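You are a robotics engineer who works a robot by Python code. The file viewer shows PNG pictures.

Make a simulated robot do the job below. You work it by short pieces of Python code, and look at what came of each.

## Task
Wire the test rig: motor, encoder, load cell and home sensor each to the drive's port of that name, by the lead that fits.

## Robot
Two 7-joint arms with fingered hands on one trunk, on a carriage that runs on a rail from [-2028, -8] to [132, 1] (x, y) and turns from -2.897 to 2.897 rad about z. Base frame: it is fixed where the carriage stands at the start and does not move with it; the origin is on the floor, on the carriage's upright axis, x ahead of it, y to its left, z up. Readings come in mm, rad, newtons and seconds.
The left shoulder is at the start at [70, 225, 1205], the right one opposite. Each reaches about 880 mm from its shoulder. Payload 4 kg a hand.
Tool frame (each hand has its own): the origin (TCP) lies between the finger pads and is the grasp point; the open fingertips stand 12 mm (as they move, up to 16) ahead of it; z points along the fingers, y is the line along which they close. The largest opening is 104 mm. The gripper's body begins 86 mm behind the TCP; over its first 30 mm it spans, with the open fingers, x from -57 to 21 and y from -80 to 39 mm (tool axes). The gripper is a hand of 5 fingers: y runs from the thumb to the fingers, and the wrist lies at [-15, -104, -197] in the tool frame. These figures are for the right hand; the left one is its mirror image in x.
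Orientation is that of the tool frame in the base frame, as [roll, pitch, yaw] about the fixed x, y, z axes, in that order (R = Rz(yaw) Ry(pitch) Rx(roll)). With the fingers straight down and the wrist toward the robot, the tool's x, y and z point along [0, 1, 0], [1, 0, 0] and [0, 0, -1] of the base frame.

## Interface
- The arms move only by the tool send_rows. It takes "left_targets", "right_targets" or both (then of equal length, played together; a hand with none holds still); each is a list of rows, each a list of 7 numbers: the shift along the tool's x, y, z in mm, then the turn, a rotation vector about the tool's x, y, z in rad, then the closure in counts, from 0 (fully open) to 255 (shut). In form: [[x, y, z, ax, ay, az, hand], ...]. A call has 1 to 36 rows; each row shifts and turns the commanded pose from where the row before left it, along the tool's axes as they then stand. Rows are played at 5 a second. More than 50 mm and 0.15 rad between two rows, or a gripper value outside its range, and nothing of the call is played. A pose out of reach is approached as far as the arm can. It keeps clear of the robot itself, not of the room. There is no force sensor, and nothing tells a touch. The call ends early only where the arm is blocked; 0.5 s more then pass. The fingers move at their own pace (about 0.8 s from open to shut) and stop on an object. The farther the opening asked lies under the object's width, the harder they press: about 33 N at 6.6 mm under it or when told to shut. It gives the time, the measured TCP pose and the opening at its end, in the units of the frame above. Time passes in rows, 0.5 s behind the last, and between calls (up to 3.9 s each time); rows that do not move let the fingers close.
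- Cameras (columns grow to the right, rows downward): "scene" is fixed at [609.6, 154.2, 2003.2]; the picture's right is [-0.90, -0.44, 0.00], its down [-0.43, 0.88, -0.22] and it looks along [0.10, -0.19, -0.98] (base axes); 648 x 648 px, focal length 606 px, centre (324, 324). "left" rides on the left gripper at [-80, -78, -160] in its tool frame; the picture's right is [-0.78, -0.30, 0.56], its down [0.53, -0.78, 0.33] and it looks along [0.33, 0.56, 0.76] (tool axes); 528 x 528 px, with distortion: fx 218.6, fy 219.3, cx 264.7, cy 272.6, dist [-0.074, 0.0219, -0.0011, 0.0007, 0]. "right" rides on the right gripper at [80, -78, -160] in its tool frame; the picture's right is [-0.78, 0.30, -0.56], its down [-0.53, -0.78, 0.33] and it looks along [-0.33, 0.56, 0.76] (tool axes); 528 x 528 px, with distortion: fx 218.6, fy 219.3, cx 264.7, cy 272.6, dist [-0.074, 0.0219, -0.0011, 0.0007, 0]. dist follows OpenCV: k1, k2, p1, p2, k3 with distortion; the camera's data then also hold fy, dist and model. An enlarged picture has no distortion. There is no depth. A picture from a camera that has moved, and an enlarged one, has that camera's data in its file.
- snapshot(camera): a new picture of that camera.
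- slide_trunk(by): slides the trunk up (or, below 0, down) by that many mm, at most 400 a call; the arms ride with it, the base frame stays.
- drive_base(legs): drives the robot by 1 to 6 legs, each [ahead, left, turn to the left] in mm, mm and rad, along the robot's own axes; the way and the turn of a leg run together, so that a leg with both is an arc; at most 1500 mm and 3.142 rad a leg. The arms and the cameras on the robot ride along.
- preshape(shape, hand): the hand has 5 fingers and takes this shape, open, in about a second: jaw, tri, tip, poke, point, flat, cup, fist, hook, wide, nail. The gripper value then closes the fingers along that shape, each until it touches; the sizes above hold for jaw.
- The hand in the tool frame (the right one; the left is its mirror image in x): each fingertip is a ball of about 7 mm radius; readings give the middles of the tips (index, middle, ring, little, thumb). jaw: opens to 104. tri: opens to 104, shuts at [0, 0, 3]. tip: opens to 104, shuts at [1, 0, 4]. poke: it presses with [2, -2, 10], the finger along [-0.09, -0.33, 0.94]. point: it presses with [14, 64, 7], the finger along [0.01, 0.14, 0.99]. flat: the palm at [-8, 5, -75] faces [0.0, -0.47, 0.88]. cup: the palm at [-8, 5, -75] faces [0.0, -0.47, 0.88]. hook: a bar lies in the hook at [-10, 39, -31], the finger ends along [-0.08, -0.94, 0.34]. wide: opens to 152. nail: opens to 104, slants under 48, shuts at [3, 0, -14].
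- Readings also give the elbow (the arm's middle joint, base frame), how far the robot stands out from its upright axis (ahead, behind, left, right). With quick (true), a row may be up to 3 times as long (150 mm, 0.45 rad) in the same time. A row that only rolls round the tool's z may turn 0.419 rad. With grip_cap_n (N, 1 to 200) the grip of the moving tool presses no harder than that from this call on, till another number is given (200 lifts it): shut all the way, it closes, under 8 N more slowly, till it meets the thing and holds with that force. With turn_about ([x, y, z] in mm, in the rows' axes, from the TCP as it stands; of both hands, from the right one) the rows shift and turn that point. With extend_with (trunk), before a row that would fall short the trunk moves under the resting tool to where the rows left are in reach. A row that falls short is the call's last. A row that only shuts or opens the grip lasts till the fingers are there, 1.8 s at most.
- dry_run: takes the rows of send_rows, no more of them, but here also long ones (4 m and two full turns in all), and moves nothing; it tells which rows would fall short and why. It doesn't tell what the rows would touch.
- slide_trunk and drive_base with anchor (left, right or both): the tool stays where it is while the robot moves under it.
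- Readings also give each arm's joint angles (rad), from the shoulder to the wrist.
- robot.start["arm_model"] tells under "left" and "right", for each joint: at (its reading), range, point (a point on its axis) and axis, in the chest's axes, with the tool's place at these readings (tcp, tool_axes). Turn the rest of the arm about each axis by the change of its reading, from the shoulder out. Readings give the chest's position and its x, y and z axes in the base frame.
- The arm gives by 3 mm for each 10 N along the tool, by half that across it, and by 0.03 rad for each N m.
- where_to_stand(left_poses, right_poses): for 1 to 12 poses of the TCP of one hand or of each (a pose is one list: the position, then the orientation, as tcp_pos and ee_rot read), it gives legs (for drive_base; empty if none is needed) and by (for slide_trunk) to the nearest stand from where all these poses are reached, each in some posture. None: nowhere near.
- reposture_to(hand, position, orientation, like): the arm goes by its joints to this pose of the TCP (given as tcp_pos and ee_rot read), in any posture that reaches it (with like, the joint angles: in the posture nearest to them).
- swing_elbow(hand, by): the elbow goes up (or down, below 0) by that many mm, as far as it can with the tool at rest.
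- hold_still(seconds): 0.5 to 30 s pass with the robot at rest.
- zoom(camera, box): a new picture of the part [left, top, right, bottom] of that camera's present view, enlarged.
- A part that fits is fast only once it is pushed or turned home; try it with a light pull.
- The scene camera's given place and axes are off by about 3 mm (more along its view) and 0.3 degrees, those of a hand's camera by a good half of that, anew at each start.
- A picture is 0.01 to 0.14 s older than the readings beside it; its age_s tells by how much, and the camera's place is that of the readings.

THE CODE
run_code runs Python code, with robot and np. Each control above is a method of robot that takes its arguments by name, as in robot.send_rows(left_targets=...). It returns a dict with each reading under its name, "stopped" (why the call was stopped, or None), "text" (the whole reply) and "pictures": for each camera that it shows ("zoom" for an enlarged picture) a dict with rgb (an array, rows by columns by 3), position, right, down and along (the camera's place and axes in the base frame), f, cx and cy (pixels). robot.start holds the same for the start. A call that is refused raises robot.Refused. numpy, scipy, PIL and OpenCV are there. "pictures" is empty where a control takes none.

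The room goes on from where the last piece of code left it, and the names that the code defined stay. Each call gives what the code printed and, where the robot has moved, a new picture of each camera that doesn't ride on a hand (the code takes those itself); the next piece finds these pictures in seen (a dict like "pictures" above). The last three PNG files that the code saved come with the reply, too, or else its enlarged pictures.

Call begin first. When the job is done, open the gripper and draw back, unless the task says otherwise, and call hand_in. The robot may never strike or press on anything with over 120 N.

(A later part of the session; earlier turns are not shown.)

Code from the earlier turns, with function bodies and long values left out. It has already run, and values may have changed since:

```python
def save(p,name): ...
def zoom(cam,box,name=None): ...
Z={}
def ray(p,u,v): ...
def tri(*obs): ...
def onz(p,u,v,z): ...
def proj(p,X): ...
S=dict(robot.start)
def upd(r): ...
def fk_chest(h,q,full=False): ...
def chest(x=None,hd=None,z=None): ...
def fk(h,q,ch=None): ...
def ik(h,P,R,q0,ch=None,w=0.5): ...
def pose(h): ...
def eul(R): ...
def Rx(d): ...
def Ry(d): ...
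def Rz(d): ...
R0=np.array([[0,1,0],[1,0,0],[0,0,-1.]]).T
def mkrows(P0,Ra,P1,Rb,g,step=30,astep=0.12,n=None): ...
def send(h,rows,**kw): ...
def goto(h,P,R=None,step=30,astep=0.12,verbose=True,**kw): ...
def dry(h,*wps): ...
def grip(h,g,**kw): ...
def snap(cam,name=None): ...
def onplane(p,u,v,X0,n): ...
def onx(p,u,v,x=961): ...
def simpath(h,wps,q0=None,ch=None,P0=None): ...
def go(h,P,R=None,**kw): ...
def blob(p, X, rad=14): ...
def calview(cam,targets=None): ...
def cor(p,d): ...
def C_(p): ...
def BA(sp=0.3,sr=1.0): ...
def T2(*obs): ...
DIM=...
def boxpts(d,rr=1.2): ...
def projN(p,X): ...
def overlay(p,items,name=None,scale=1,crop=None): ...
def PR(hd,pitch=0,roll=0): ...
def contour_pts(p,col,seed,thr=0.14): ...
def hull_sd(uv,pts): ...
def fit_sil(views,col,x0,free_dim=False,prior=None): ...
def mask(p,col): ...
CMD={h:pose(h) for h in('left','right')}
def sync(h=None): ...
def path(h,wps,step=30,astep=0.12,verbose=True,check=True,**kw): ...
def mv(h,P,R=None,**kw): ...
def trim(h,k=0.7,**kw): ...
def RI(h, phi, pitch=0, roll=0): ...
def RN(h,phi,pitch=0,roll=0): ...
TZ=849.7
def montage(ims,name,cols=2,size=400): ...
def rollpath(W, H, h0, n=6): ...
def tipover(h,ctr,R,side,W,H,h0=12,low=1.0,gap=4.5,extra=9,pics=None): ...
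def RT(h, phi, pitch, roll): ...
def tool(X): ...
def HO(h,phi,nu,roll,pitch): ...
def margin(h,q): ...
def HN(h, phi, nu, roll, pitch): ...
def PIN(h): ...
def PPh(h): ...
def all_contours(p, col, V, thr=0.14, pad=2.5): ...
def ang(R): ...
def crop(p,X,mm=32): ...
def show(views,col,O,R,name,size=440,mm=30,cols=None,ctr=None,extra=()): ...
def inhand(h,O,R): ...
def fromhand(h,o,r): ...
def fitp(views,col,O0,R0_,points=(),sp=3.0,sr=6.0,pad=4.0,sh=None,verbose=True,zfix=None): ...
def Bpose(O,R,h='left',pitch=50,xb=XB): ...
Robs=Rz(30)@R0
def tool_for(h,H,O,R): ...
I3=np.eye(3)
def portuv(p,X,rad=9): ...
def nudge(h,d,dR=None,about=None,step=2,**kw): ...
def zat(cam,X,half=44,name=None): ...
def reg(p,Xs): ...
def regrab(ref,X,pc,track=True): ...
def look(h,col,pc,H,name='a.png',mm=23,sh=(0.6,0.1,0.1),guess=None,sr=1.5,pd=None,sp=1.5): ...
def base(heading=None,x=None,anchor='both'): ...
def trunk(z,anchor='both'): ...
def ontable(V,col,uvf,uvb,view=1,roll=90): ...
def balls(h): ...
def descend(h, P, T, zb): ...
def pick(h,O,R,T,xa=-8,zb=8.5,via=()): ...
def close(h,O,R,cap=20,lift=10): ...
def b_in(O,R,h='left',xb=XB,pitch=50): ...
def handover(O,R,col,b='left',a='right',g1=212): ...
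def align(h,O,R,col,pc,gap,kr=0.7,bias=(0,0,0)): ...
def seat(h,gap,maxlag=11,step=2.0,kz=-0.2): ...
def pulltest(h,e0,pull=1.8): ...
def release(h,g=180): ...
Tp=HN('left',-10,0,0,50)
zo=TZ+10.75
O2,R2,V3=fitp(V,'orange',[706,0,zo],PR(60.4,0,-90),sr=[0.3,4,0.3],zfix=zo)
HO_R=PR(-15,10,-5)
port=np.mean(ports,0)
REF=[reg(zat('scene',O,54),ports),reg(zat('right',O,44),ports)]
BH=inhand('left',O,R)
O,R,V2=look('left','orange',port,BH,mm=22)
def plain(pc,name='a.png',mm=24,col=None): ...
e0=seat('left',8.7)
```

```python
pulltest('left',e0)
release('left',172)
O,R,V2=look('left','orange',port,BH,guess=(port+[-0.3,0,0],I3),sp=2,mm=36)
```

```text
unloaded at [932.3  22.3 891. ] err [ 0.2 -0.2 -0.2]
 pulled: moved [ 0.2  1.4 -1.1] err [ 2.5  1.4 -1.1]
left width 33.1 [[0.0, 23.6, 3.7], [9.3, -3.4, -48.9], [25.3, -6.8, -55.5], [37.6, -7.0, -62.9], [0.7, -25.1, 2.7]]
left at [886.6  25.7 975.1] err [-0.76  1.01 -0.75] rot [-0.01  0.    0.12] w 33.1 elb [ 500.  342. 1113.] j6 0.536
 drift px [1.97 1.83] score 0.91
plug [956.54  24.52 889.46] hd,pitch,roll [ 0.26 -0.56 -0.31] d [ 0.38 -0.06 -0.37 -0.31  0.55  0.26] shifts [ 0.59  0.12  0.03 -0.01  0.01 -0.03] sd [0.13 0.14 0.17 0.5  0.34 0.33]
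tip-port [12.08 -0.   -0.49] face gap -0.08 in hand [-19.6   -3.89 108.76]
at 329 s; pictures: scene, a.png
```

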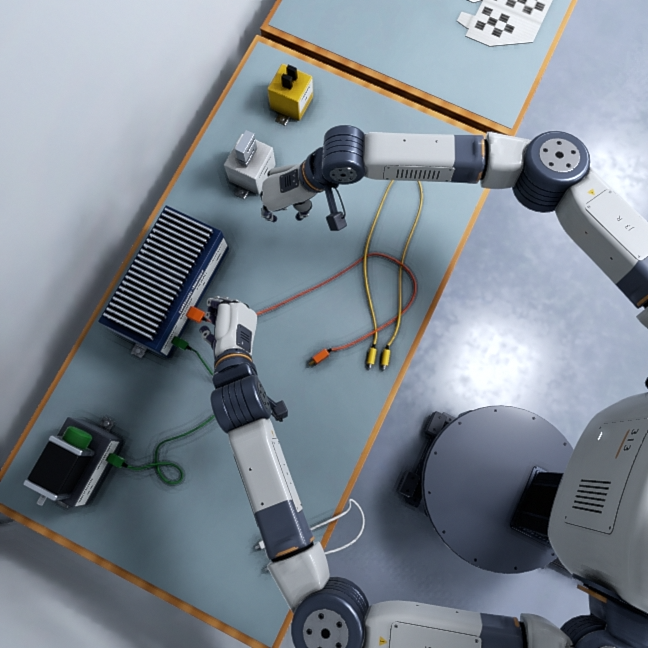

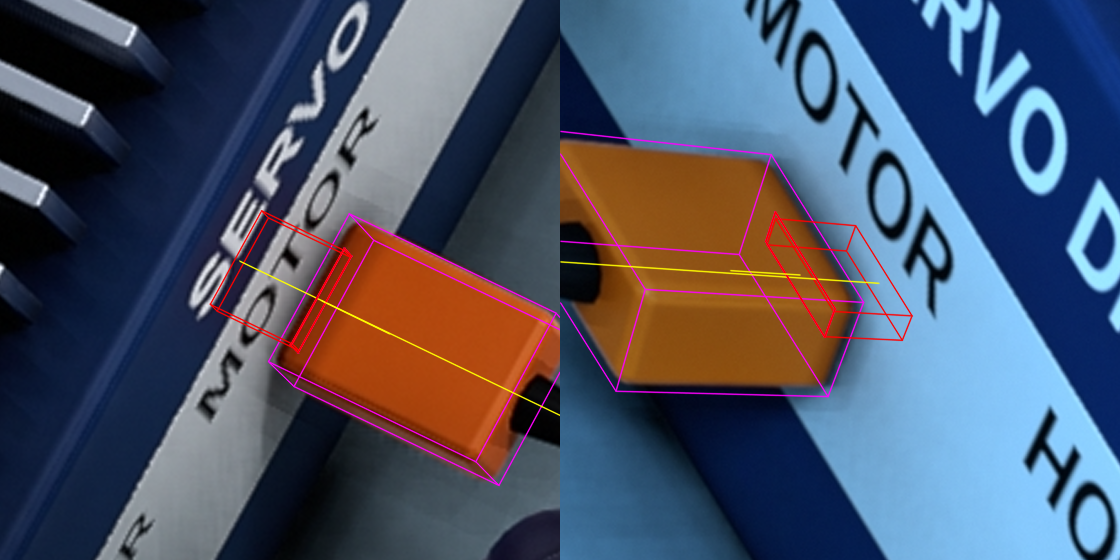

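```python
path('left',[([820,110,1120],Tp),([720,100,1240],Tp)])
path('right',[([830,-260,990],Robs),([720,-330,990],Rz(20)@R0)])
Z['t']=zoom('scene',[335,240,445,350],'a.png')
Z['t2']=zat('right',[630,-190,855],90,'b.png')
```

```text
left at [ 719.9  100.2 1239.9] err [-0.1  0.2 -0.1] rot [-0.19  0.13 -0.1 ] w 33.1 elb [ 431.  459. 1231.] j6 1.004
right at [ 718.7 -330.1  988.9] err [-1.3 -0.1 -1.1] rot [0.15 0.08 0.24] w 33.6 elb [ 342. -530. 1172.] j6 -0.995
at 334 s; pictures: scene, a.png, b.png
```

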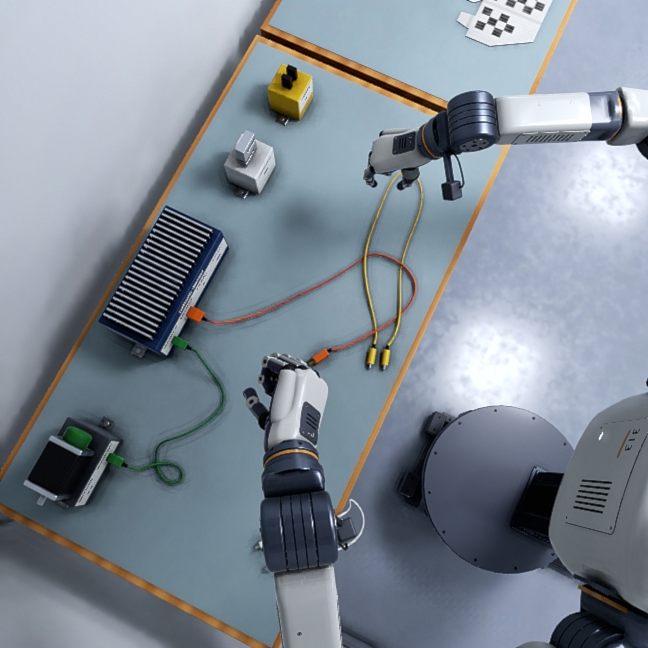

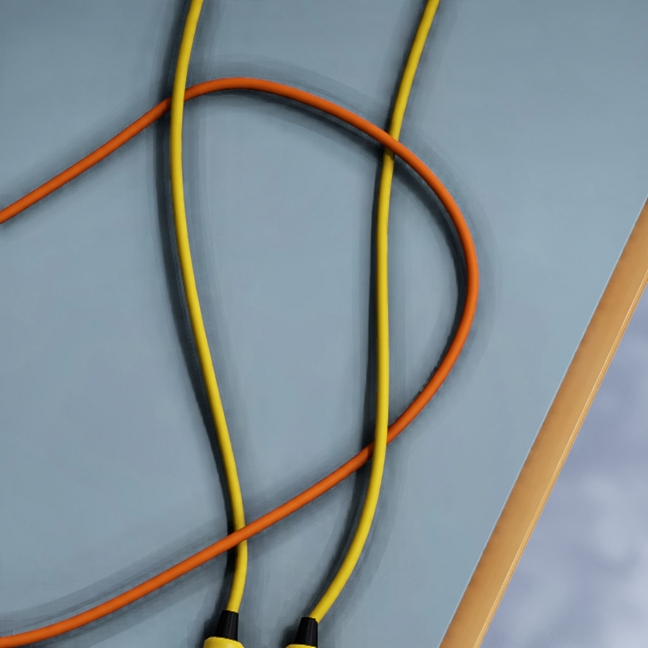

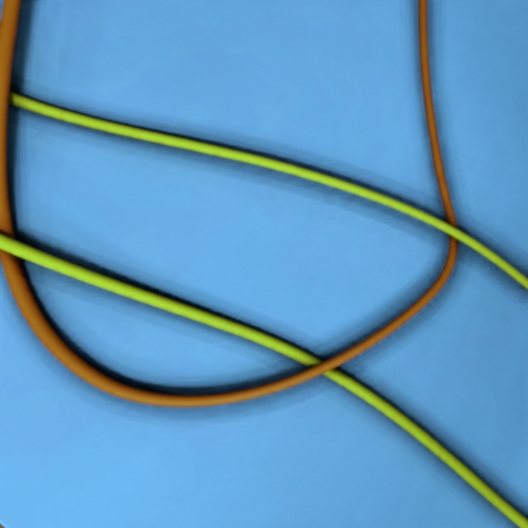

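```python
path('right',[([680,-200,980],Rz(10)@R0),([640,-140,930],Rz(10)@R0)])
V=[zat('right',[600,-55,857],44),zat('scene',[600,-55,857],54)]
DIM['yellow']=dict(L=30,W=13,H=13,tl=10,tw=5,th=5,round=True)
montage([v['rgb'] for v in V],'a.png',2,528)
```

```text
right at [ 638.4 -141.   929.6] err [-1.6 -1.  -0.4] rot [ 0.19 -0.06 -0.02] w 33.6 elb [ 421. -471. 1142.] j6 -1.253
at 336 s; pictures: scene, a.png
```

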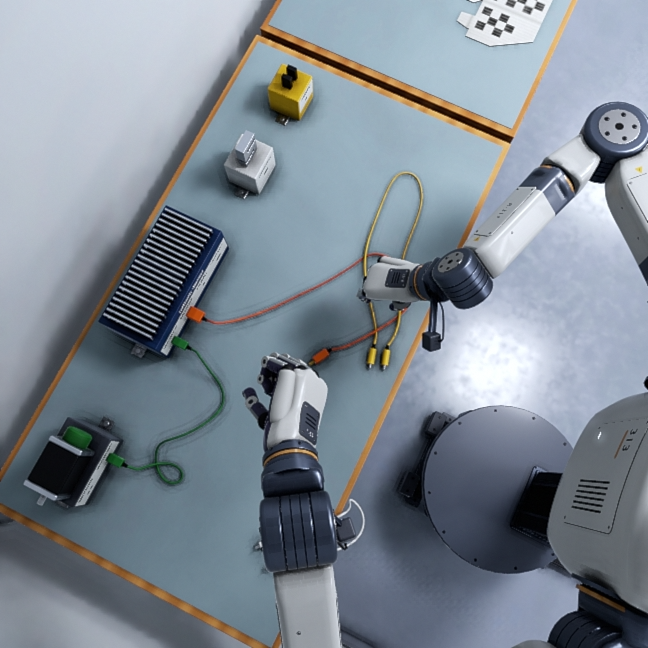

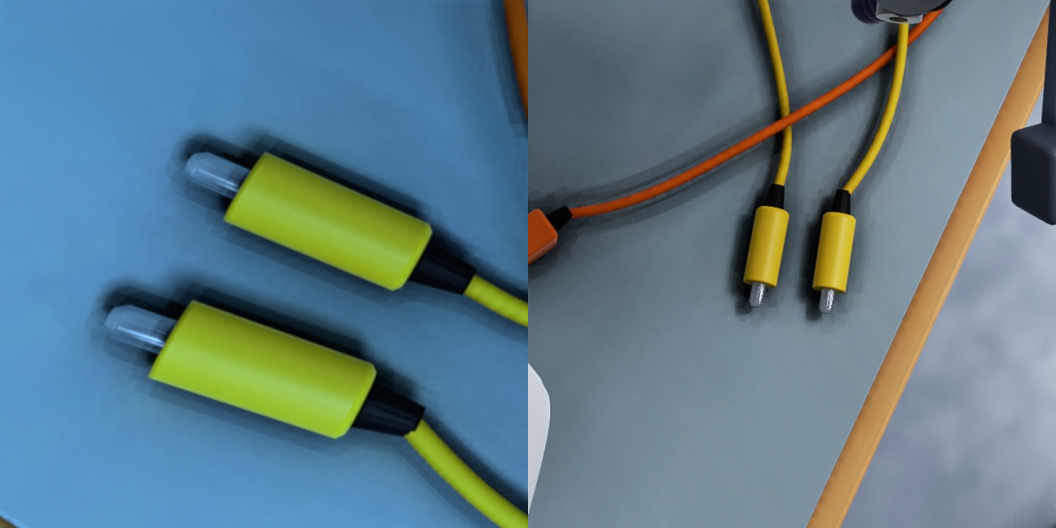

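```python
k=648/528
Y=[]
for f_,b_ in [((756,306),(779,185)),((826,312),(845,190))]:
    a=onz(C_(V[1]),(f_[0]-528)*k,f_[1]*k,856.2);b=onz(C_(V[1]),(b_[0]-528)*k,b_[1]*k,856.2);hd=np.degrees(np.arctan2(*(a-b)[1::-1]));print(a,b,np.linalg.norm(a-b))
    O=b+(a-b)/np.linalg.norm(a-b)*40
    x=fit_sil(V,'yellow',np.r_[O,hd,0,0],True,np.array([0,0,0,0,3,3]));Y.append(x)
DIM['yellow'].update(L=round(np.mean([x[6] for x in Y]),1),W=round(np.mean([x[7] for x in Y]),1));DIM['yellow']['H']=DIM['yellow']['W'];print(DIM['yellow'])
zy=TZ+DIM['yellow']['W']/2
Ya=fitp(V,'yellow',Y[0][:3],PR(Y[0][3]),sr=[0.01,0.3,4],zfix=zy);Yb=fitp(V,'yellow',Y[1][:3],PR(Y[1][3]),sr=[0.01,0.3,4],zfix=zy)
show(Ya[2],'yellow',Ya[0],Ya[1],'a.png',mm=40,extra=[(Yb[0],Yb[1],DIM['yellow'])],ctr=(Ya[0]+Yb[0])/2-[0,10,0])
print(Ya[1].T@(Yb[0]-Ya[0]))
```

```text
[603.02 -32.83 856.2 ] [615.31 -80.18 856.2 ] 48.916768744200795
fit [605.7  -40.86 857.02 104.81  -0.01   0.    30.52  13.63  13.  ] med res 0.13
[577.54 -42.71 856.2 ] [591.18 -89.8  856.2 ] 49.0209021955337
fit [580.54 -50.69 856.74 106.38  -1.49   0.    30.51  13.58  13.  ] med res 0.11
{'L': np.float64(30.5), 'W': np.float64(13.6), 'H': np.float64(13.6), 'tl': 10, 'tw': 5, 'th': 5, 'round': True}
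plug [605.88 -40.93 856.5 ] hd,pitch,roll [104.81   0.02   0.  ] d [ 0.18 -0.07 -0.52  0.   -0.02  0.  ] shifts [-0.18 -0.05  0.22 -0.13] sd [0.51 0.54 0.2  0.01 0.29 0.31]
plug [580.67 -50.67 856.49] hd,pitch,roll [106.51   0.     0.  ] d [ 0.13  0.02 -0.25  0.   -0.    0.13] shifts [-0.23 -0.02  0.23 -0.14] sd [0.49 0.54 0.2  0.01 0.29 0.3 ]
[-2.97 26.86 -0.01]
at 336 s; pictures: a.png
```

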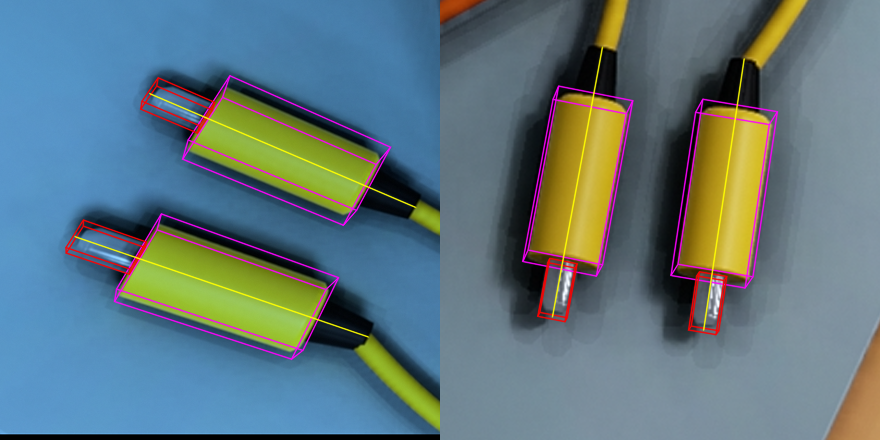

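```python
DIM['yellow'].update(L=30.2,W=13.8,H=13.8,tl=9.3,tw=5.3,th=5.3)
O,R=Ya[:2];ph=ang(R)[0]
grip('right',198)
Ta=RT('right',ph,0,0)
ft=np.array(S['right_fingertips']);off=-ft[4,1]-13.4;print('offset',off)
Osh=O+Ta[:,1]*off
P=pick('right',Osh,R,Ta,xa=-13,zb=8.8)
V=[zat('right',O,44),zat('scene',O,54)];show(V,'yellow',O,R,'a.png',mm=40)
```

```text
right width 20.8 [[0.4, 18.4, 4.0], [-8.8, -3.5, -46.3], [-24.8, -7.2, -55.4], [-37.7, -8.1, -62.0], [0.3, -19.2, 3.3]]
offset 5.799999999999999
right at [612.8 -53.5 884. ] err [-2.27 -0.52  0.2 ] rot [0.23 0.03 0.27] w 21.4 elb [ 465. -412. 1106.] j6 -1.306
  ball heights [9.31 9.79] err [-0.37 -0.22 -1.8 ]
  ball heights [9.21 9.69] err [-0.37 -0.12 -1.3 ]
  ball heights [9.31 9.79] err [ 0.33 -0.12 -0.68]
  ball heights [9.21 9.69] err [ 0.33 -0.12 -0.18]
  ball heights [8.51 8.99] err [-0.87 -0.02 -0.36]
ball mid in plug frame [-13.63   1.79   1.95]
at 343 s; pictures: scene, a.png
```

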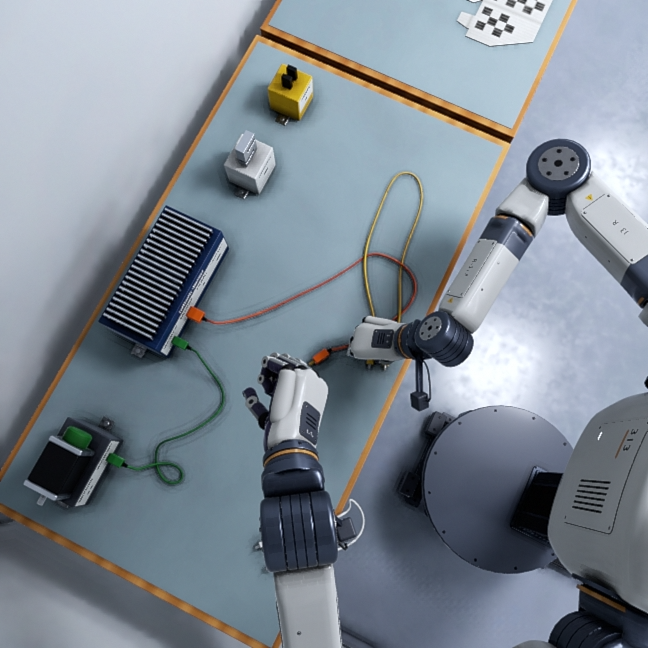

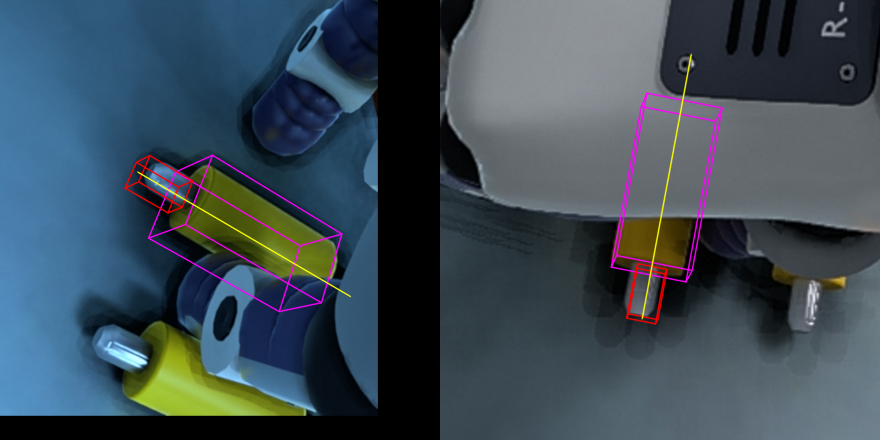

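```python
AH=close('right',O,R,cap=15,lift=2.5)
nudge('right',[26,17,0],step=4)
i1=zat('right',pose('right')[0],44)
nudge('right',[0,0,-2],step=1)
grip('right',195)
nudge('right',[0,0,40],step=6)
V=[zat('right',[605,-50,857],50),zat('scene',[605,-50,857],54)]
montage([i1['rgb'],V[0]['rgb']],'a.png',2,440)
```

```text
right width 5.2 [[1.2, 11.7, 4.4], [-8.8, -3.5, -46.3], [-24.8, -7.2, -55.4], [-37.7, -8.1, -62.0], [-0.2, -12.6, 4.2]]
right at [613.9 -52.7 864.2] err [-1.17  0.28 -0.86] rot [0.23 0.03 0.27] w 8.2 elb [ 466. -411. 1097.] j6 -1.272
[[1.0, 10.7, 3.7], [-8.5, -3.3, -58.6], [-25.3, -4.5, -64.7], [-36.8, -5.5, -69.7], [0.3, -9.6, 3.5]]
right at [640.7 -36.7 865.4] err [-0.37 -0.72  0.34] rot [0.23 0.03 0.27] w 8.2 elb [ 476. -392. 1096.] j6 -1.248
right at [641.3 -36.  862.7] err [ 0.23 -0.02 -0.36] rot [0.23 0.03 0.27] w 8.3 elb [ 476. -391. 1095.] j6 -1.244
right width 27.9 [[0.2, 21.1, 4.7], [-7.8, -4.6, -50.0], [-25.9, -6.3, -57.6], [-36.1, -8.1, -64.2], [-0.2, -21.2, 2.9]]
right at [640.7 -36.4 903. ] err [-0.37 -0.42 -0.06] rot [0.23 0.03 0.27] w 27.2 elb [ 481. -394. 1120.] j6 -1.293
at 352 s; pictures: scene, a.png
```

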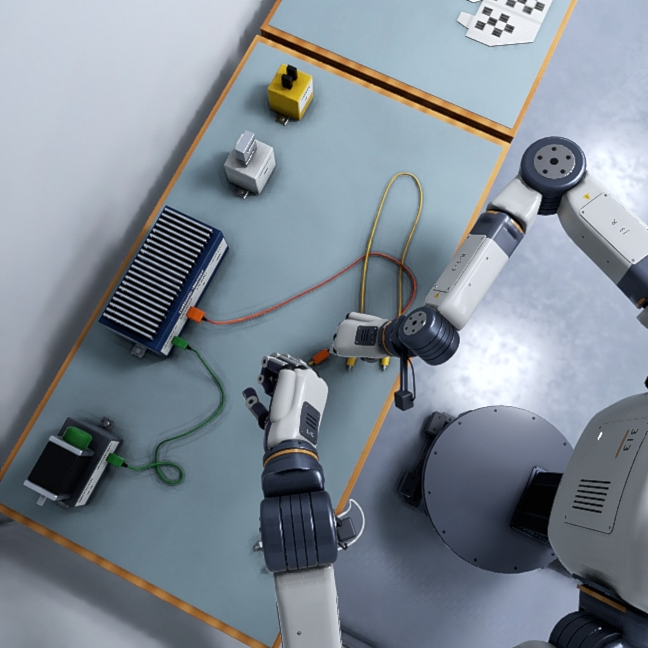

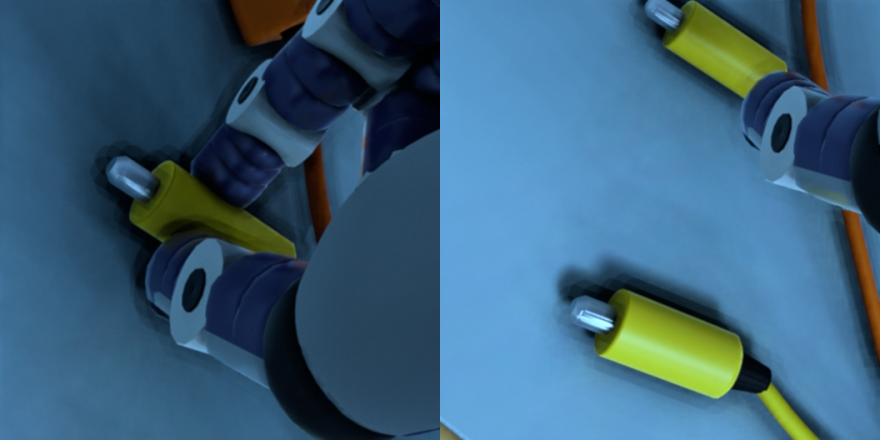

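```python
O,R,V2=fitp(V[:1],'yellow',Yb[0],Yb[1],sr=[0.01,0.3,5],zfix=zy,sh=[0.5]);ph=ang(R)[0]
Ta=RT('right',ph,0,0)
grip('right',198)
P=pick('right',O,R,Ta,xa=-13,zb=8.5)
AH=close('right',O,R,cap=15,lift=8)
i1=zat('right',pose('right')[0],44)
nudge('right',[0,0,38],step=6)
i2=zat('right',pose('right')[0],70)
montage([i1['rgb'],i2['rgb']],'a.png',2,440)
```

```text
plug [580.28 -51.43 856.44] hd,pitch,roll [106.7    0.06  -0.  ] d [-0.39 -0.76 -0.05 -0.   -0.06  0.2 ] shifts [-0.26  0.27] sd [0.46 0.58 0.2  0.01 0.3  0.47]
right width 21.1 [[-0.6, 19.7, 4.0], [-9.3, -3.5, -47.1], [-25.6, -7.2, -54.4], [-36.0, -8.0, -61.9], [0.6, -19.2, 3.4]]
right at [585.8 -64.1 883.6] err [1.49 0.74 0.1 ] rot [0.19 0.15 0.04] w 22.6 elb [ 454. -429. 1108.] j6 -1.311
  ball heights [ 9.53 10.37] err [-0.31 -1.26 -1.2 ]
  ball heights [ 9.41 10.29] err [-1.21 -1.06 -0.14]
  ball heights [8.46 9.65] err [-1.01 -2.06  0.35]
  ball heights [ 9.23 10.95] err [-2.01 -1.26 -0.51]
  ball heights [7.55 7.84] err [-1.31 -1.26  0.47]
ball mid in plug frame [-14.05   1.87   0.97]
right width 12.7 [[0.9, 10.5, 2.8], [-8.1, -4.5, -55.0], [-24.8, -7.7, -61.8], [-35.4, -7.8, -67.8], [0.2, -11.2, 1.3]]
right at [581.2 -66.2 869. ] err [-3.11 -1.36  0.47] rot [-0.26  0.08 -0.02] w 12.7 elb [ 451. -425. 1099.] j6 -1.306
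[[2.4, 10.0, 3.4], [-8.6, -2.7, -58.3], [-25.1, -5.7, -64.4], [-36.5, -5.3, -70.6], [0.9, -11.0, 1.6]]
right at [583.  -64.9 905.8] err [-1.31 -0.06 -0.73] rot [-0.37  0.04  0.04] w 12.7 elb [ 456. -429. 1117.] j6 -1.356
at 364 s; pictures: scene, a.png
```

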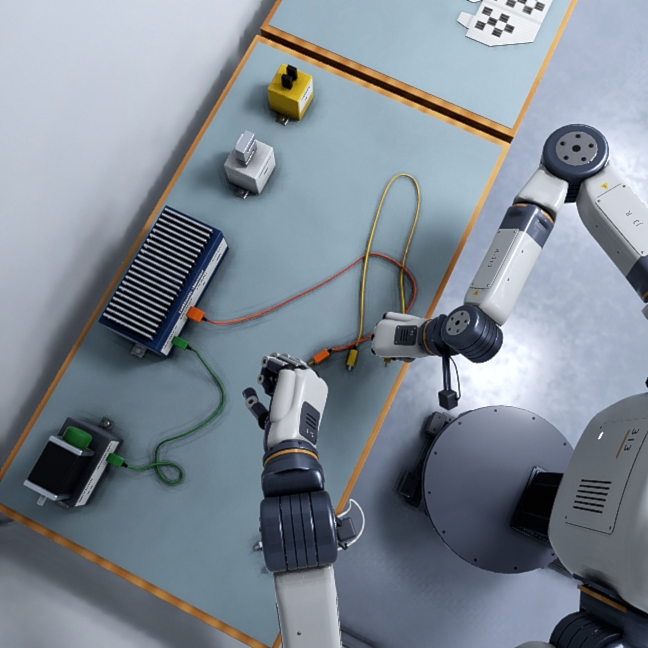

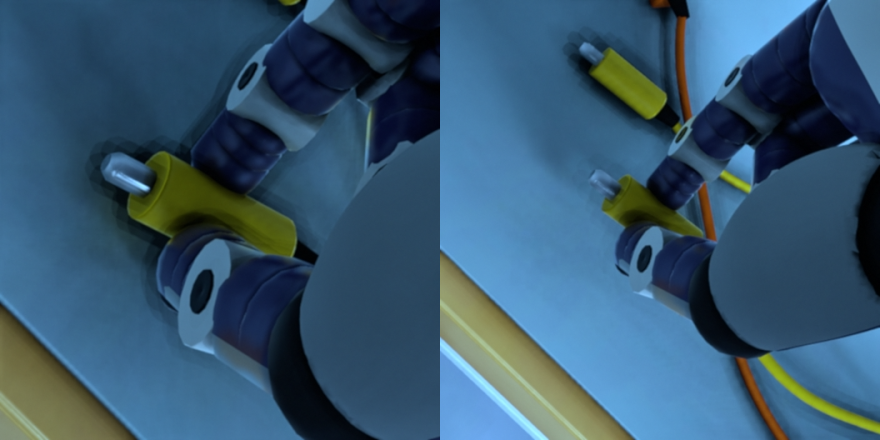

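```python
wps=[tool_for('right',AH,[640,-55,902],PR(82)),tool_for('right',AH,[712,-88,900],PR(52)),tool_for('right',AH,[712,-88,zy+6],PR(52))+(6,),tool_for('right',AH,[712,-88,zy+1.5],PR(52))+(1.5,)]
path('right',wps[:2],step=12,astep=0.07)
path('right',wps[2:])
grip('right',195)
nudge('right',[0,0,50],step=8)
path('right',[([740,-200,990],RT('right',70,0,0))])
Z['t']=zoom('scene',[290,235,440,385],'a.png')
```

```text
right at [ 702.  -100.7  902.7] err [-0.99 -0.36 -1.57] rot [ 0.15 -0.19 -0.13] w 9.6 elb [ 498. -346. 1105.] j6 -1.798
right at [ 702.4 -102.3  863.1] err [-0.59 -1.96  0.83] rot [ 0.1  -0.24 -0.13] w 9.6 elb [ 497. -349. 1087.] j6 -1.728
right width 29.9 [[1.1, 18.6, 2.0], [-9.2, -4.7, -48.8], [-25.2, -6.8, -57.0], [-37.6, -8.5, -62.6], [0.9, -15.0, 1.4]]
right at [ 701.2 -101.9  910.9] err [-1.79 -1.56 -1.37] rot [ 0.1  -0.24 -0.13] w 24.6 elb [ 500. -350. 1112.] j6 -1.798
right at [ 738.7 -203.   991. ] err [-1.3 -3.   1. ] rot [-0.14 -0.23  0.13] w 24.6 elb [ 450. -436. 1158.] j6 -1.531
at 374 s; pictures: scene, a.png
```

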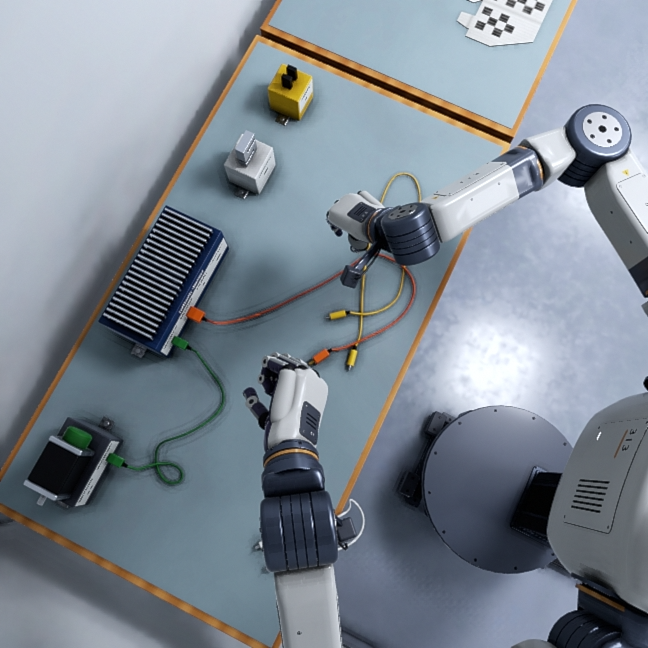

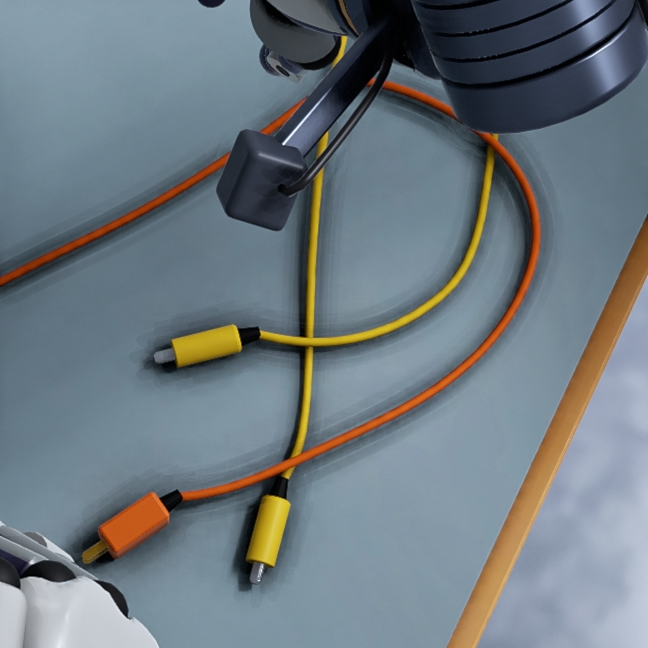

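```python
path('right',[([700,-120,1000],Rz(-15)@R0)])
base(18);trunk(1215)
V=[zat('right',O2,44),zat('scene',O2,54)]
O2,R2,V2=fitp(V,'orange',O2,R2,sr=[0.3,4,0.3],zfix=zo)
ph=ang(R2)[0];Ta=RT('right',ph,-42,0)
s=simpath('right',[(O2+[0,0,50],Ta),(O2,Ta)]);print(s,margin('right',s['q']))
show(V2,'orange',O2,R2,'a.png',mm=36)
```

```text
right at [ 698.5 -121.6  999.5] err [-1.5 -1.6 -0.5] rot [-0.29 -0.19 -0.29] w 24.6 elb [ 478. -403. 1157.] j6 -1.642
base [122.1, 4.3, 0.311] chest [120.2, 1.2, 1170.4] elbows [390.2, 428.6, 1242.5] [512.0, -417.3, 1157.1] tcp [720.0, 99.6, 1239.9] [697.9, -122.8, 999.2]
chest [119.6, 1.5, 1212.3] elbows [389.1, 436.0, 1258.7] [506.5, -417.9, 1181.3]
plug [704.53   0.39 860.45] hd,pitch,roll [ 60.36  -0.05 -90.22] d [-1.86  0.93  0.01 -0.12  0.05  0.05] shifts [ 0.41 -0.64  0.67  0.65] sd [0.55 0.49 0.2  0.21 0.3  0.27]
{'err': np.float64(0.0), 'elb_ymax': -116, 'elb_zmin': 1159, 'wr_ymax': 157, 'elb': array([ 583.43, -115.97, 1159.07]), 'q': array([ 1.44,  0.14, -2.  ,  1.14,  1.16, -1.92,  1.62])} [1.53 0.54 0.56 1.1  1.71 0.09 1.39]
at 380 s; pictures: scene, a.png
```

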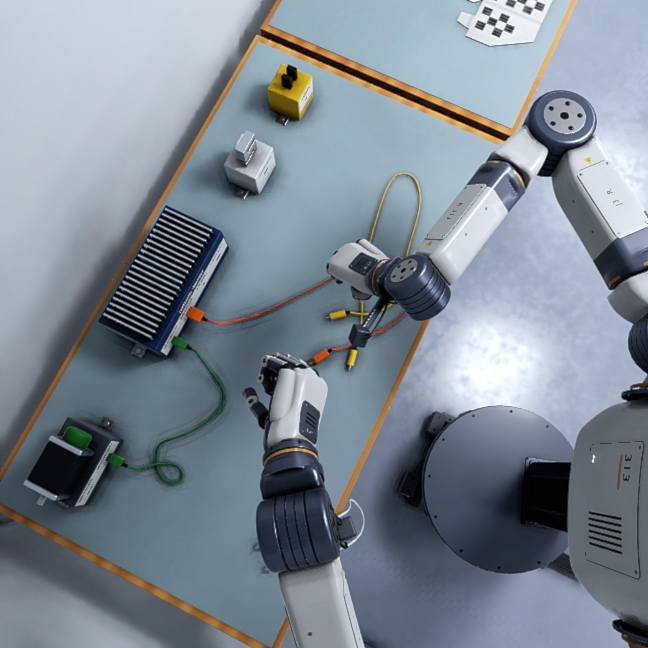

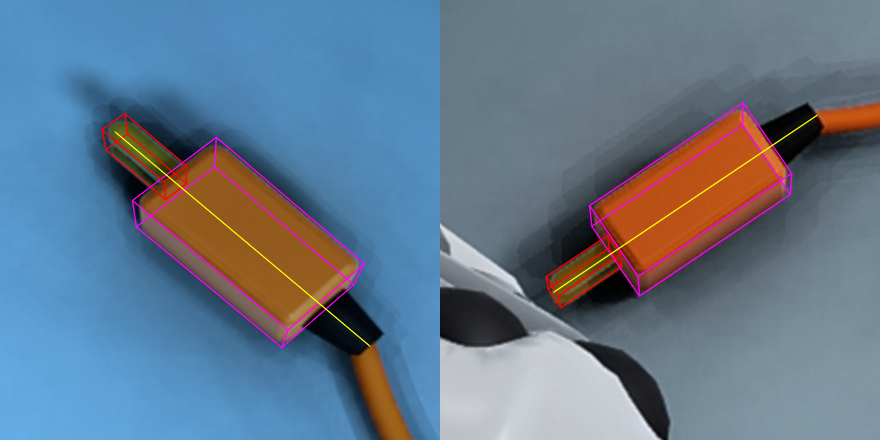

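```python
grip('right',190)
P=pick('right',O2,R2,Ta,xa=-7.3,zb=10.8)
i1=zat('right',O2,44)
AH=close('right',O2,R2,cap=22)
i2=zat('right',O2,44)
assert S['right_width']>4
HO_O=np.array([705,-10,965.])
Pa,Ta=tool_for('right',AH,HO_O,HO_R)
P0,T0=CMD['right']
Pm,Tm=tool_for('right',AH,[705,-25,950],PR(30,5,-50))
wa=[(P0+[0,-5,35],T0,10),(Pm,Tm),(Pa,Ta)]
path('right',wa,step=20,astep=0.08)
base(0)
O,R=fromhand('right',*AH)
V=[zat('scene',O,54),zat('right',O,44)]
O,R,V2=fitp(V,'orange',O,R,sh=[1,0.5],sp=1.5,sr=3);show(V2,'orange',O,R,'a.png',mm=32);AH=inhand('right',O,R)
```

```text
right width 26.3 [[0.4, 19.5, 4.5], [-8.8, -4.2, -47.0], [-25.0, -6.6, -54.9], [-35.9, -7.8, -61.8], [0.2, -21.0, 2.5]]
right at [701.1  -5.7 884.7] err [-0.54 -1.01 -0.92] rot [-0.16  0.17 -0.43] w 26.6 elb [ 588. -122. 1183.] j6 -1.929
  ball heights [14.63 15.88] err [0.46 1.09 1.08]
  ball heights [13.63 14.88] err [0.66 0.49 1.38]
  ball heights [11.53 12.78] err [0.56 1.29 0.58]
  ball heights [11.73 12.98] err [0.76 0.19 1.86]
  ball heights [10.93 12.18] err [0.76 1.39 2.31]
  ball heights [ 9.23 10.48] err [1.36 1.69 1.21]
ball mid in plug frame [-5.81  0.9   0.29]
right width 9.7 [[1.6, 12.3, 4.4], [-8.7, -3.1, -53.1], [-25.4, -6.6, -60.8], [-35.6, -8.4, -67.2], [-0.7, -9.8, 1.6]]
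right at [701.2  -3.5 872.2] err [-0.44  1.19  1.11] rot [ 0.19 -0.48  0.26] w 9.7 elb [ 588. -120. 1175.] j6 -1.911
[[1.6, 12.3, 4.4], [-8.2, -3.1, -58.6], [-25.6, -4.1, -66.4], [-37.4, -5.3, -70.8], [-0.7, -9.8, 1.6]]
right at [700.9  -9.9 966.9] err [0.03 0.67 1.17] rot [-0.06  0.12  0.03] w 10.2 elb [ 527. -392. 1167.] j6 -1.157
base [117.9, 1.6, 0.002] chest [119.9, 1.5, 1215.5] elbows [426.2, 465.2, 1254.0] [495.8, -357.2, 1147.5] tcp [720.2, 99.2, 1239.7] [700.6, -10.4, 966.9]
plug [705.28 -10.03 965.58] hd,pitch,roll [-15.69   8.2   -5.04] d [ 0.55 -0.2  -0.6  -0.29  1.93 -0.46] shifts [-0.37 -0.64 -0.03  0.07] sd [0.59 0.55 0.68 0.58 1.13 0.41]
at 401 s; pictures: scene, a.png
```

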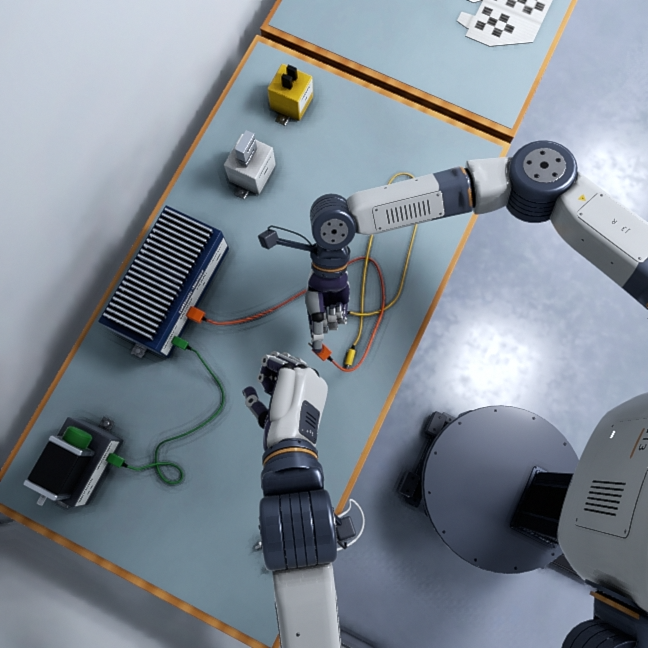

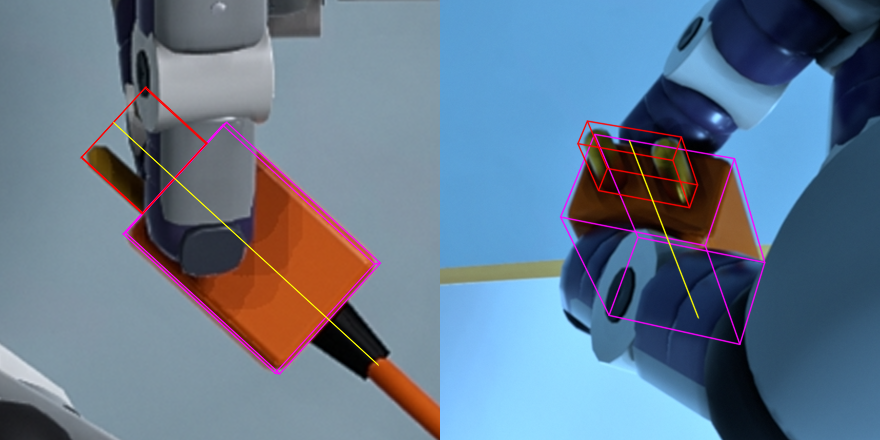

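```python
grip('left',165)
Pb,Tb=Bpose(O,R)
wb=[([700,20,1190],Tb),([630,10,1080],Tb),(Pb-Tb[:,2]*85+[0,8,8],Tb),(Pb-Tb[:,2]*35,Tb,12)]
s=simpath('left',[w[:2] for w in wb]+[(Pb,Tb)]);print(s,margin('left',s['q']))
path('left',wb[:2]);path('left',wb[2:]);trim('left');print(S['left_joint angles'])
O,R=fromhand('right',*AH)
V=[zat('left',O,44),zat('scene',O,54),zat('right',O,44)]
O,R,V2=fitp(V,'orange',O,R,sh=[0.5,1,0.6],sp=1.5,sr=3)
b_in(O,R,xb=-22.3);print(S['right_tcp_pos'])
V=[zat('left',O,44),zat('scene',O,54),zat('right',O,44)]
O,R,V2=fitp(V,'orange',O,R,sh=[0.5,1,0.6],sp=1,sr=1.5)
print(R.T@(balls('left')-O).T)
show(V2,'orange',O,R,'a.png',mm=34)
```

```text
left width 37.1 [[-0.8, 24.5, 4.3], [8.9, -3.8, -46.5], [25.2, -6.9, -56.0], [36.1, -7.6, -62.1], [0.3, -26.1, 3.5]]
{'err': np.float64(0.0), 'elb_ymax': 485, 'elb_zmin': 1093, 'wr_ymax': 201, 'elb': array([ 424.75,  440.7 , 1093.3 ]), 'q': array([ 1.08,  0.74, -1.42,  1.95, -2.37,  0.36,  2.43])} [1.89 1.14 1.14 0.57 0.49 1.64 0.58]
left at [ 629.4   10.5 1080.1] err [-0.6  0.5  0.1] rot [-0.05  0.13  0.11] w 36.9 elb [ 420.  469. 1151.] j6 0.581
left at [654.4   6.1 984.8] err [ 0.3  -0.56  1.42] rot [ 0.02  0.18 -0.02] w 36.9 elb [ 407.  459. 1093.] j6 0.435
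left at [655.1   7.6 983. ] err [ 1.    0.94 -0.38] rot [ 0.02  0.18 -0.02] w 36.9 elb [ 409.  457. 1096.] j6 0.433
[1.045, 0.803, -1.36, 2.07, -2.386, 0.433, 2.45]
plug [706.22 -10.17 965.76] hd,pitch,roll [-15.68   7.57  -4.81] d [-0.36  0.96  0.48  0.23  0.62  0.07] shifts [ 0.06  0.59  0.4  -0.3   0.58  0.38] sd [0.5  0.45 0.42 0.48 0.53 0.34]
left at [683.7  -2.8 964.3] err [ 0.86  0.55 -1.12] rot [ 0.07  0.09 -0.06] w 36.9 elb [ 423.  437. 1094.] j6 0.377
 ball mid err (plug frame) [ 1.46  1.66 -0.95]
 ball mid err (plug frame) [-0.33  0.53  1.63]
 ball mid err (plug frame) [ 0.71 -0.76  0.06]
[701.9, -11.5, 966.7]
plug [706.28 -10.17 966.42] hd,pitch,roll [-15.85   7.71  -4.97] d [ 0.05 -0.    0.66 -0.18 -0.13 -0.19] shifts [-0.29  0.6   0.25 -0.46  0.71  0.02] sd [0.46 0.44 0.39 0.41 0.38 0.35]
[[-21.73 -21.71]
 [-26.08  24.51]
 [ -1.35   0.28]]
at 410 s; pictures: scene, a.png
```

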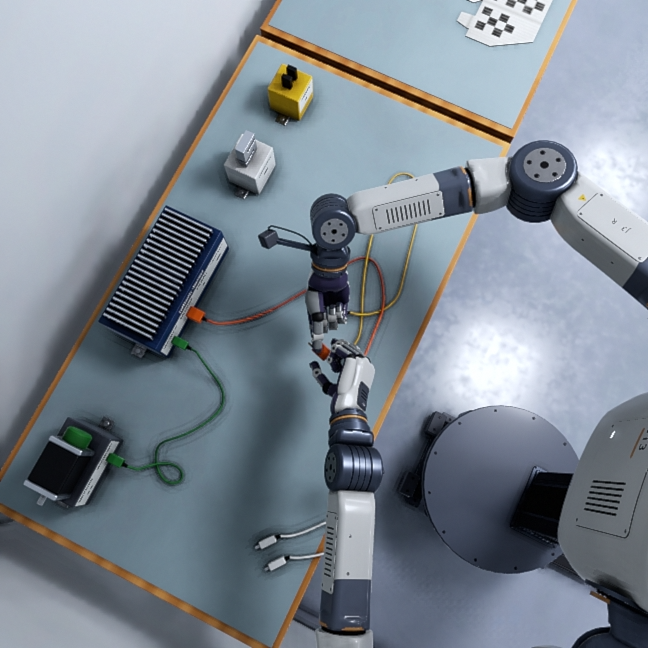

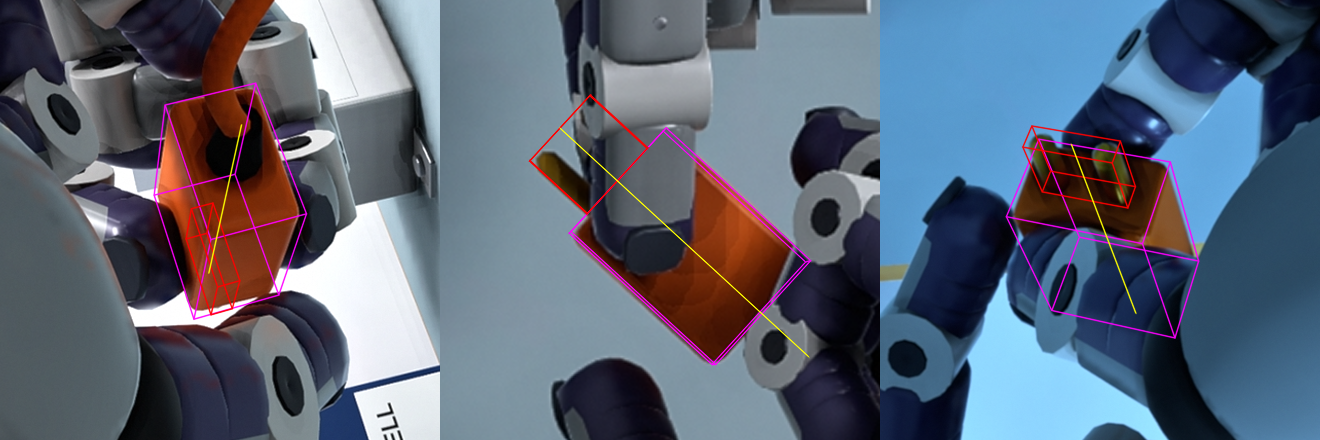

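```python
nudge('left',[0,0.4,0.4],verbose=False)
BH=handover(O,R,'orange',g1=196)
path('right',[([720,-220,1020],HO('right',35,10,60,-30)),([760,-400,1020],Rz(10)@R0)],step=25,astep=0.1)
Z['t']=zoom('scene',[280,215,440,375],'b.png')
```

```text
left width 23.4 [[0.5, 14.2, 3.1], [8.6, -4.0, -51.7], [24.7, -6.7, -58.6], [36.2, -7.4, -66.4], [0.8, -17.2, 1.6]]
left width 18.5 [[-0.6, 14.2, 3.1], [10.1, -3.6, -57.5], [25.0, -5.3, -65.1], [37.4, -5.0, -69.3], [-0.2, -15.5, 3.2]]
right width 34.0 [[0.2, 23.6, 3.5], [-7.4, -4.5, -48.2], [-24.8, -6.2, -57.0], [-36.1, -7.9, -63.1], [-0.5, -24.2, 2.5]]
B tips [[ -0.6  14.2   3.1]
 [ -0.2 -15.5   3.2]] 18.5
right at [729.8 -68.1 977.2] err [ 1.34 -0.17 -1.51] rot [0. 0. 0.] w 34.0 elb [ 494. -363. 1151.] j6 -1.428
plug [706.3  -10.71 966.81] hd,pitch,roll [-15.02   8.22  -3.94] d [ 0.14  0.41  0.44  1.15 -0.57  0.78] shifts [-0.1   0.16  0.77  0.31  0.35 -0.37] sd [0.54 0.55 0.37 0.45 0.46 0.53]
in hand [14.57 -1.01 20.11] [0.69 0.77 0.82]
right at [ 760.7 -401.5 1020.2] err [ 0.7 -1.5  0.2] rot [ 0.13 -0.07 -0.02] w 34.0 elb [ 352. -523. 1217.] j6 -0.929
at 420 s; pictures: scene, a.png, b.png
```

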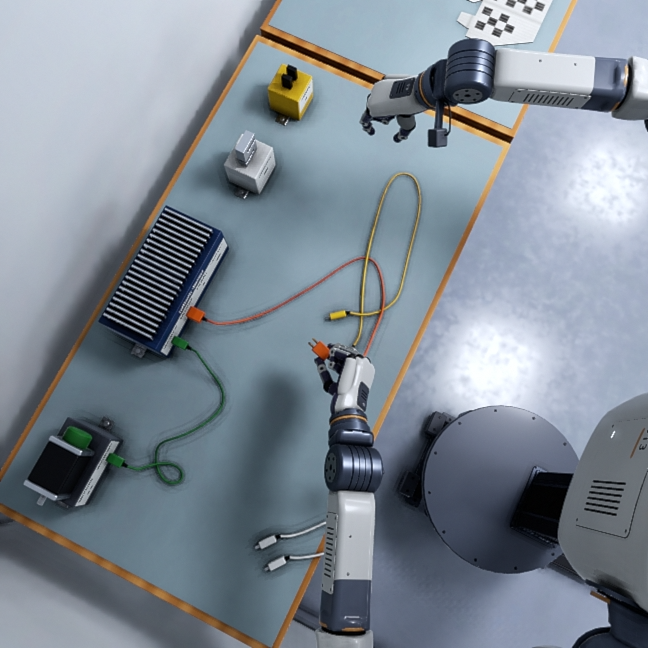

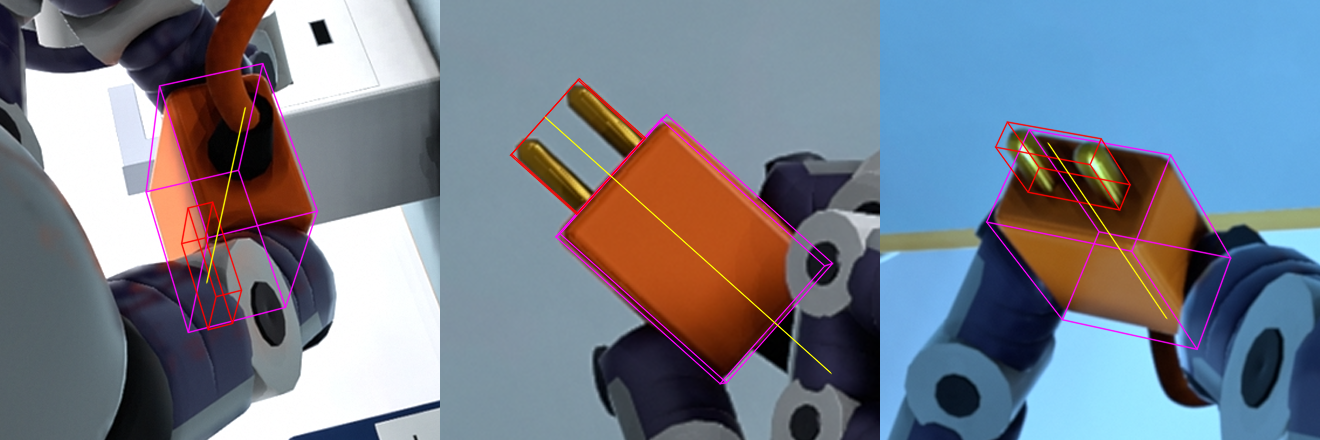

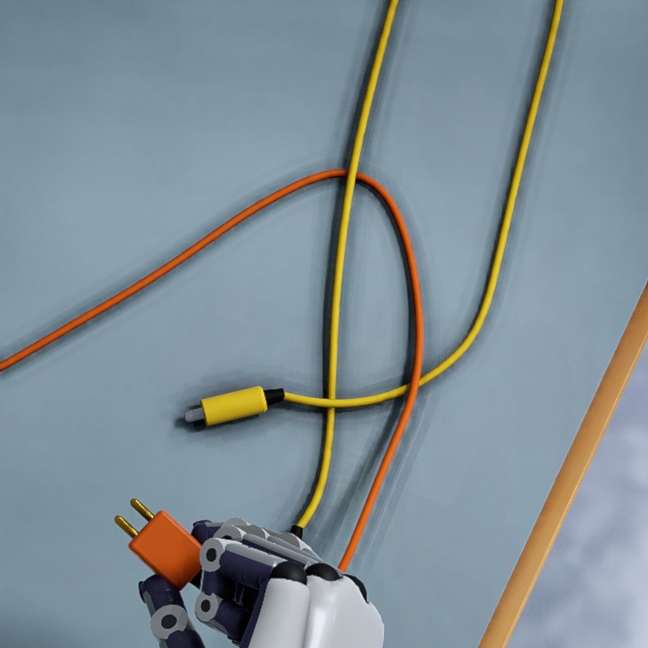

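```python
path('left',[tool_for('left',BH,[720,30,1060],PR(-8,8)),tool_for('left',BH,[770,110,1060],PR(0,5))],step=10,astep=0.05)
Z['t']=zoom('scene',[230,225,420,415],'a.png')
```

```text
left at [ 744.5  109.2 1059.5] err [-0.66 -0.12 -0.44] rot [-0.29 -0.14 -0.31] w 18.3 elb [ 408.  479. 1153.] j6 0.623
at 425 s; pictures: scene, a.png
```

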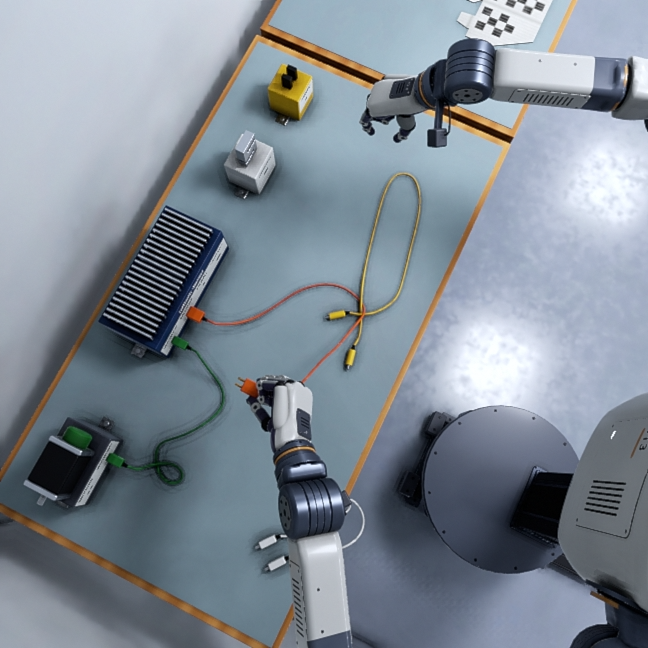

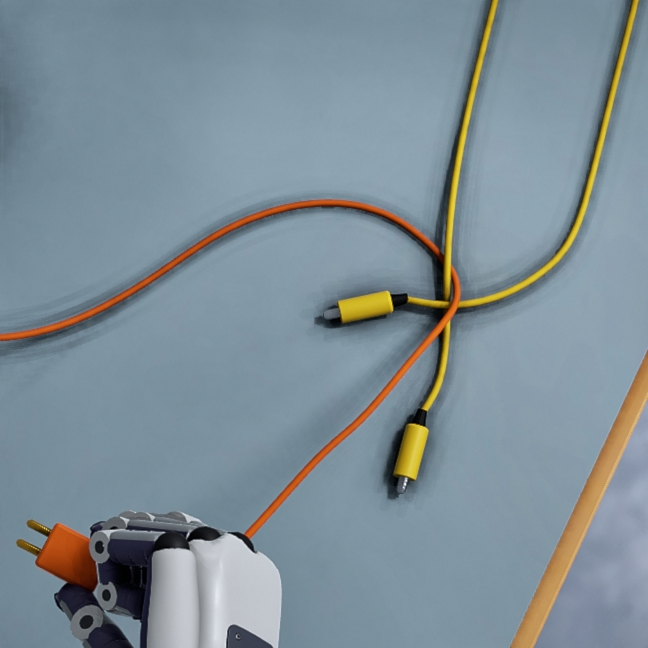

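```python
path('left',[tool_for('left',BH,[830,205,1060],PR(0,5))],step=8,astep=0.05)
Z['t']=zoom('scene',[210,225,420,435],'a.png')
```

```text
left at [ 804.9  205.2 1060.3] err [-0.26  0.88  0.36] rot [-0.15 -0.26 -0.12] w 18.3 elb [ 393.  498. 1170.] j6 0.541
at 428 s; pictures: scene, a.png
```

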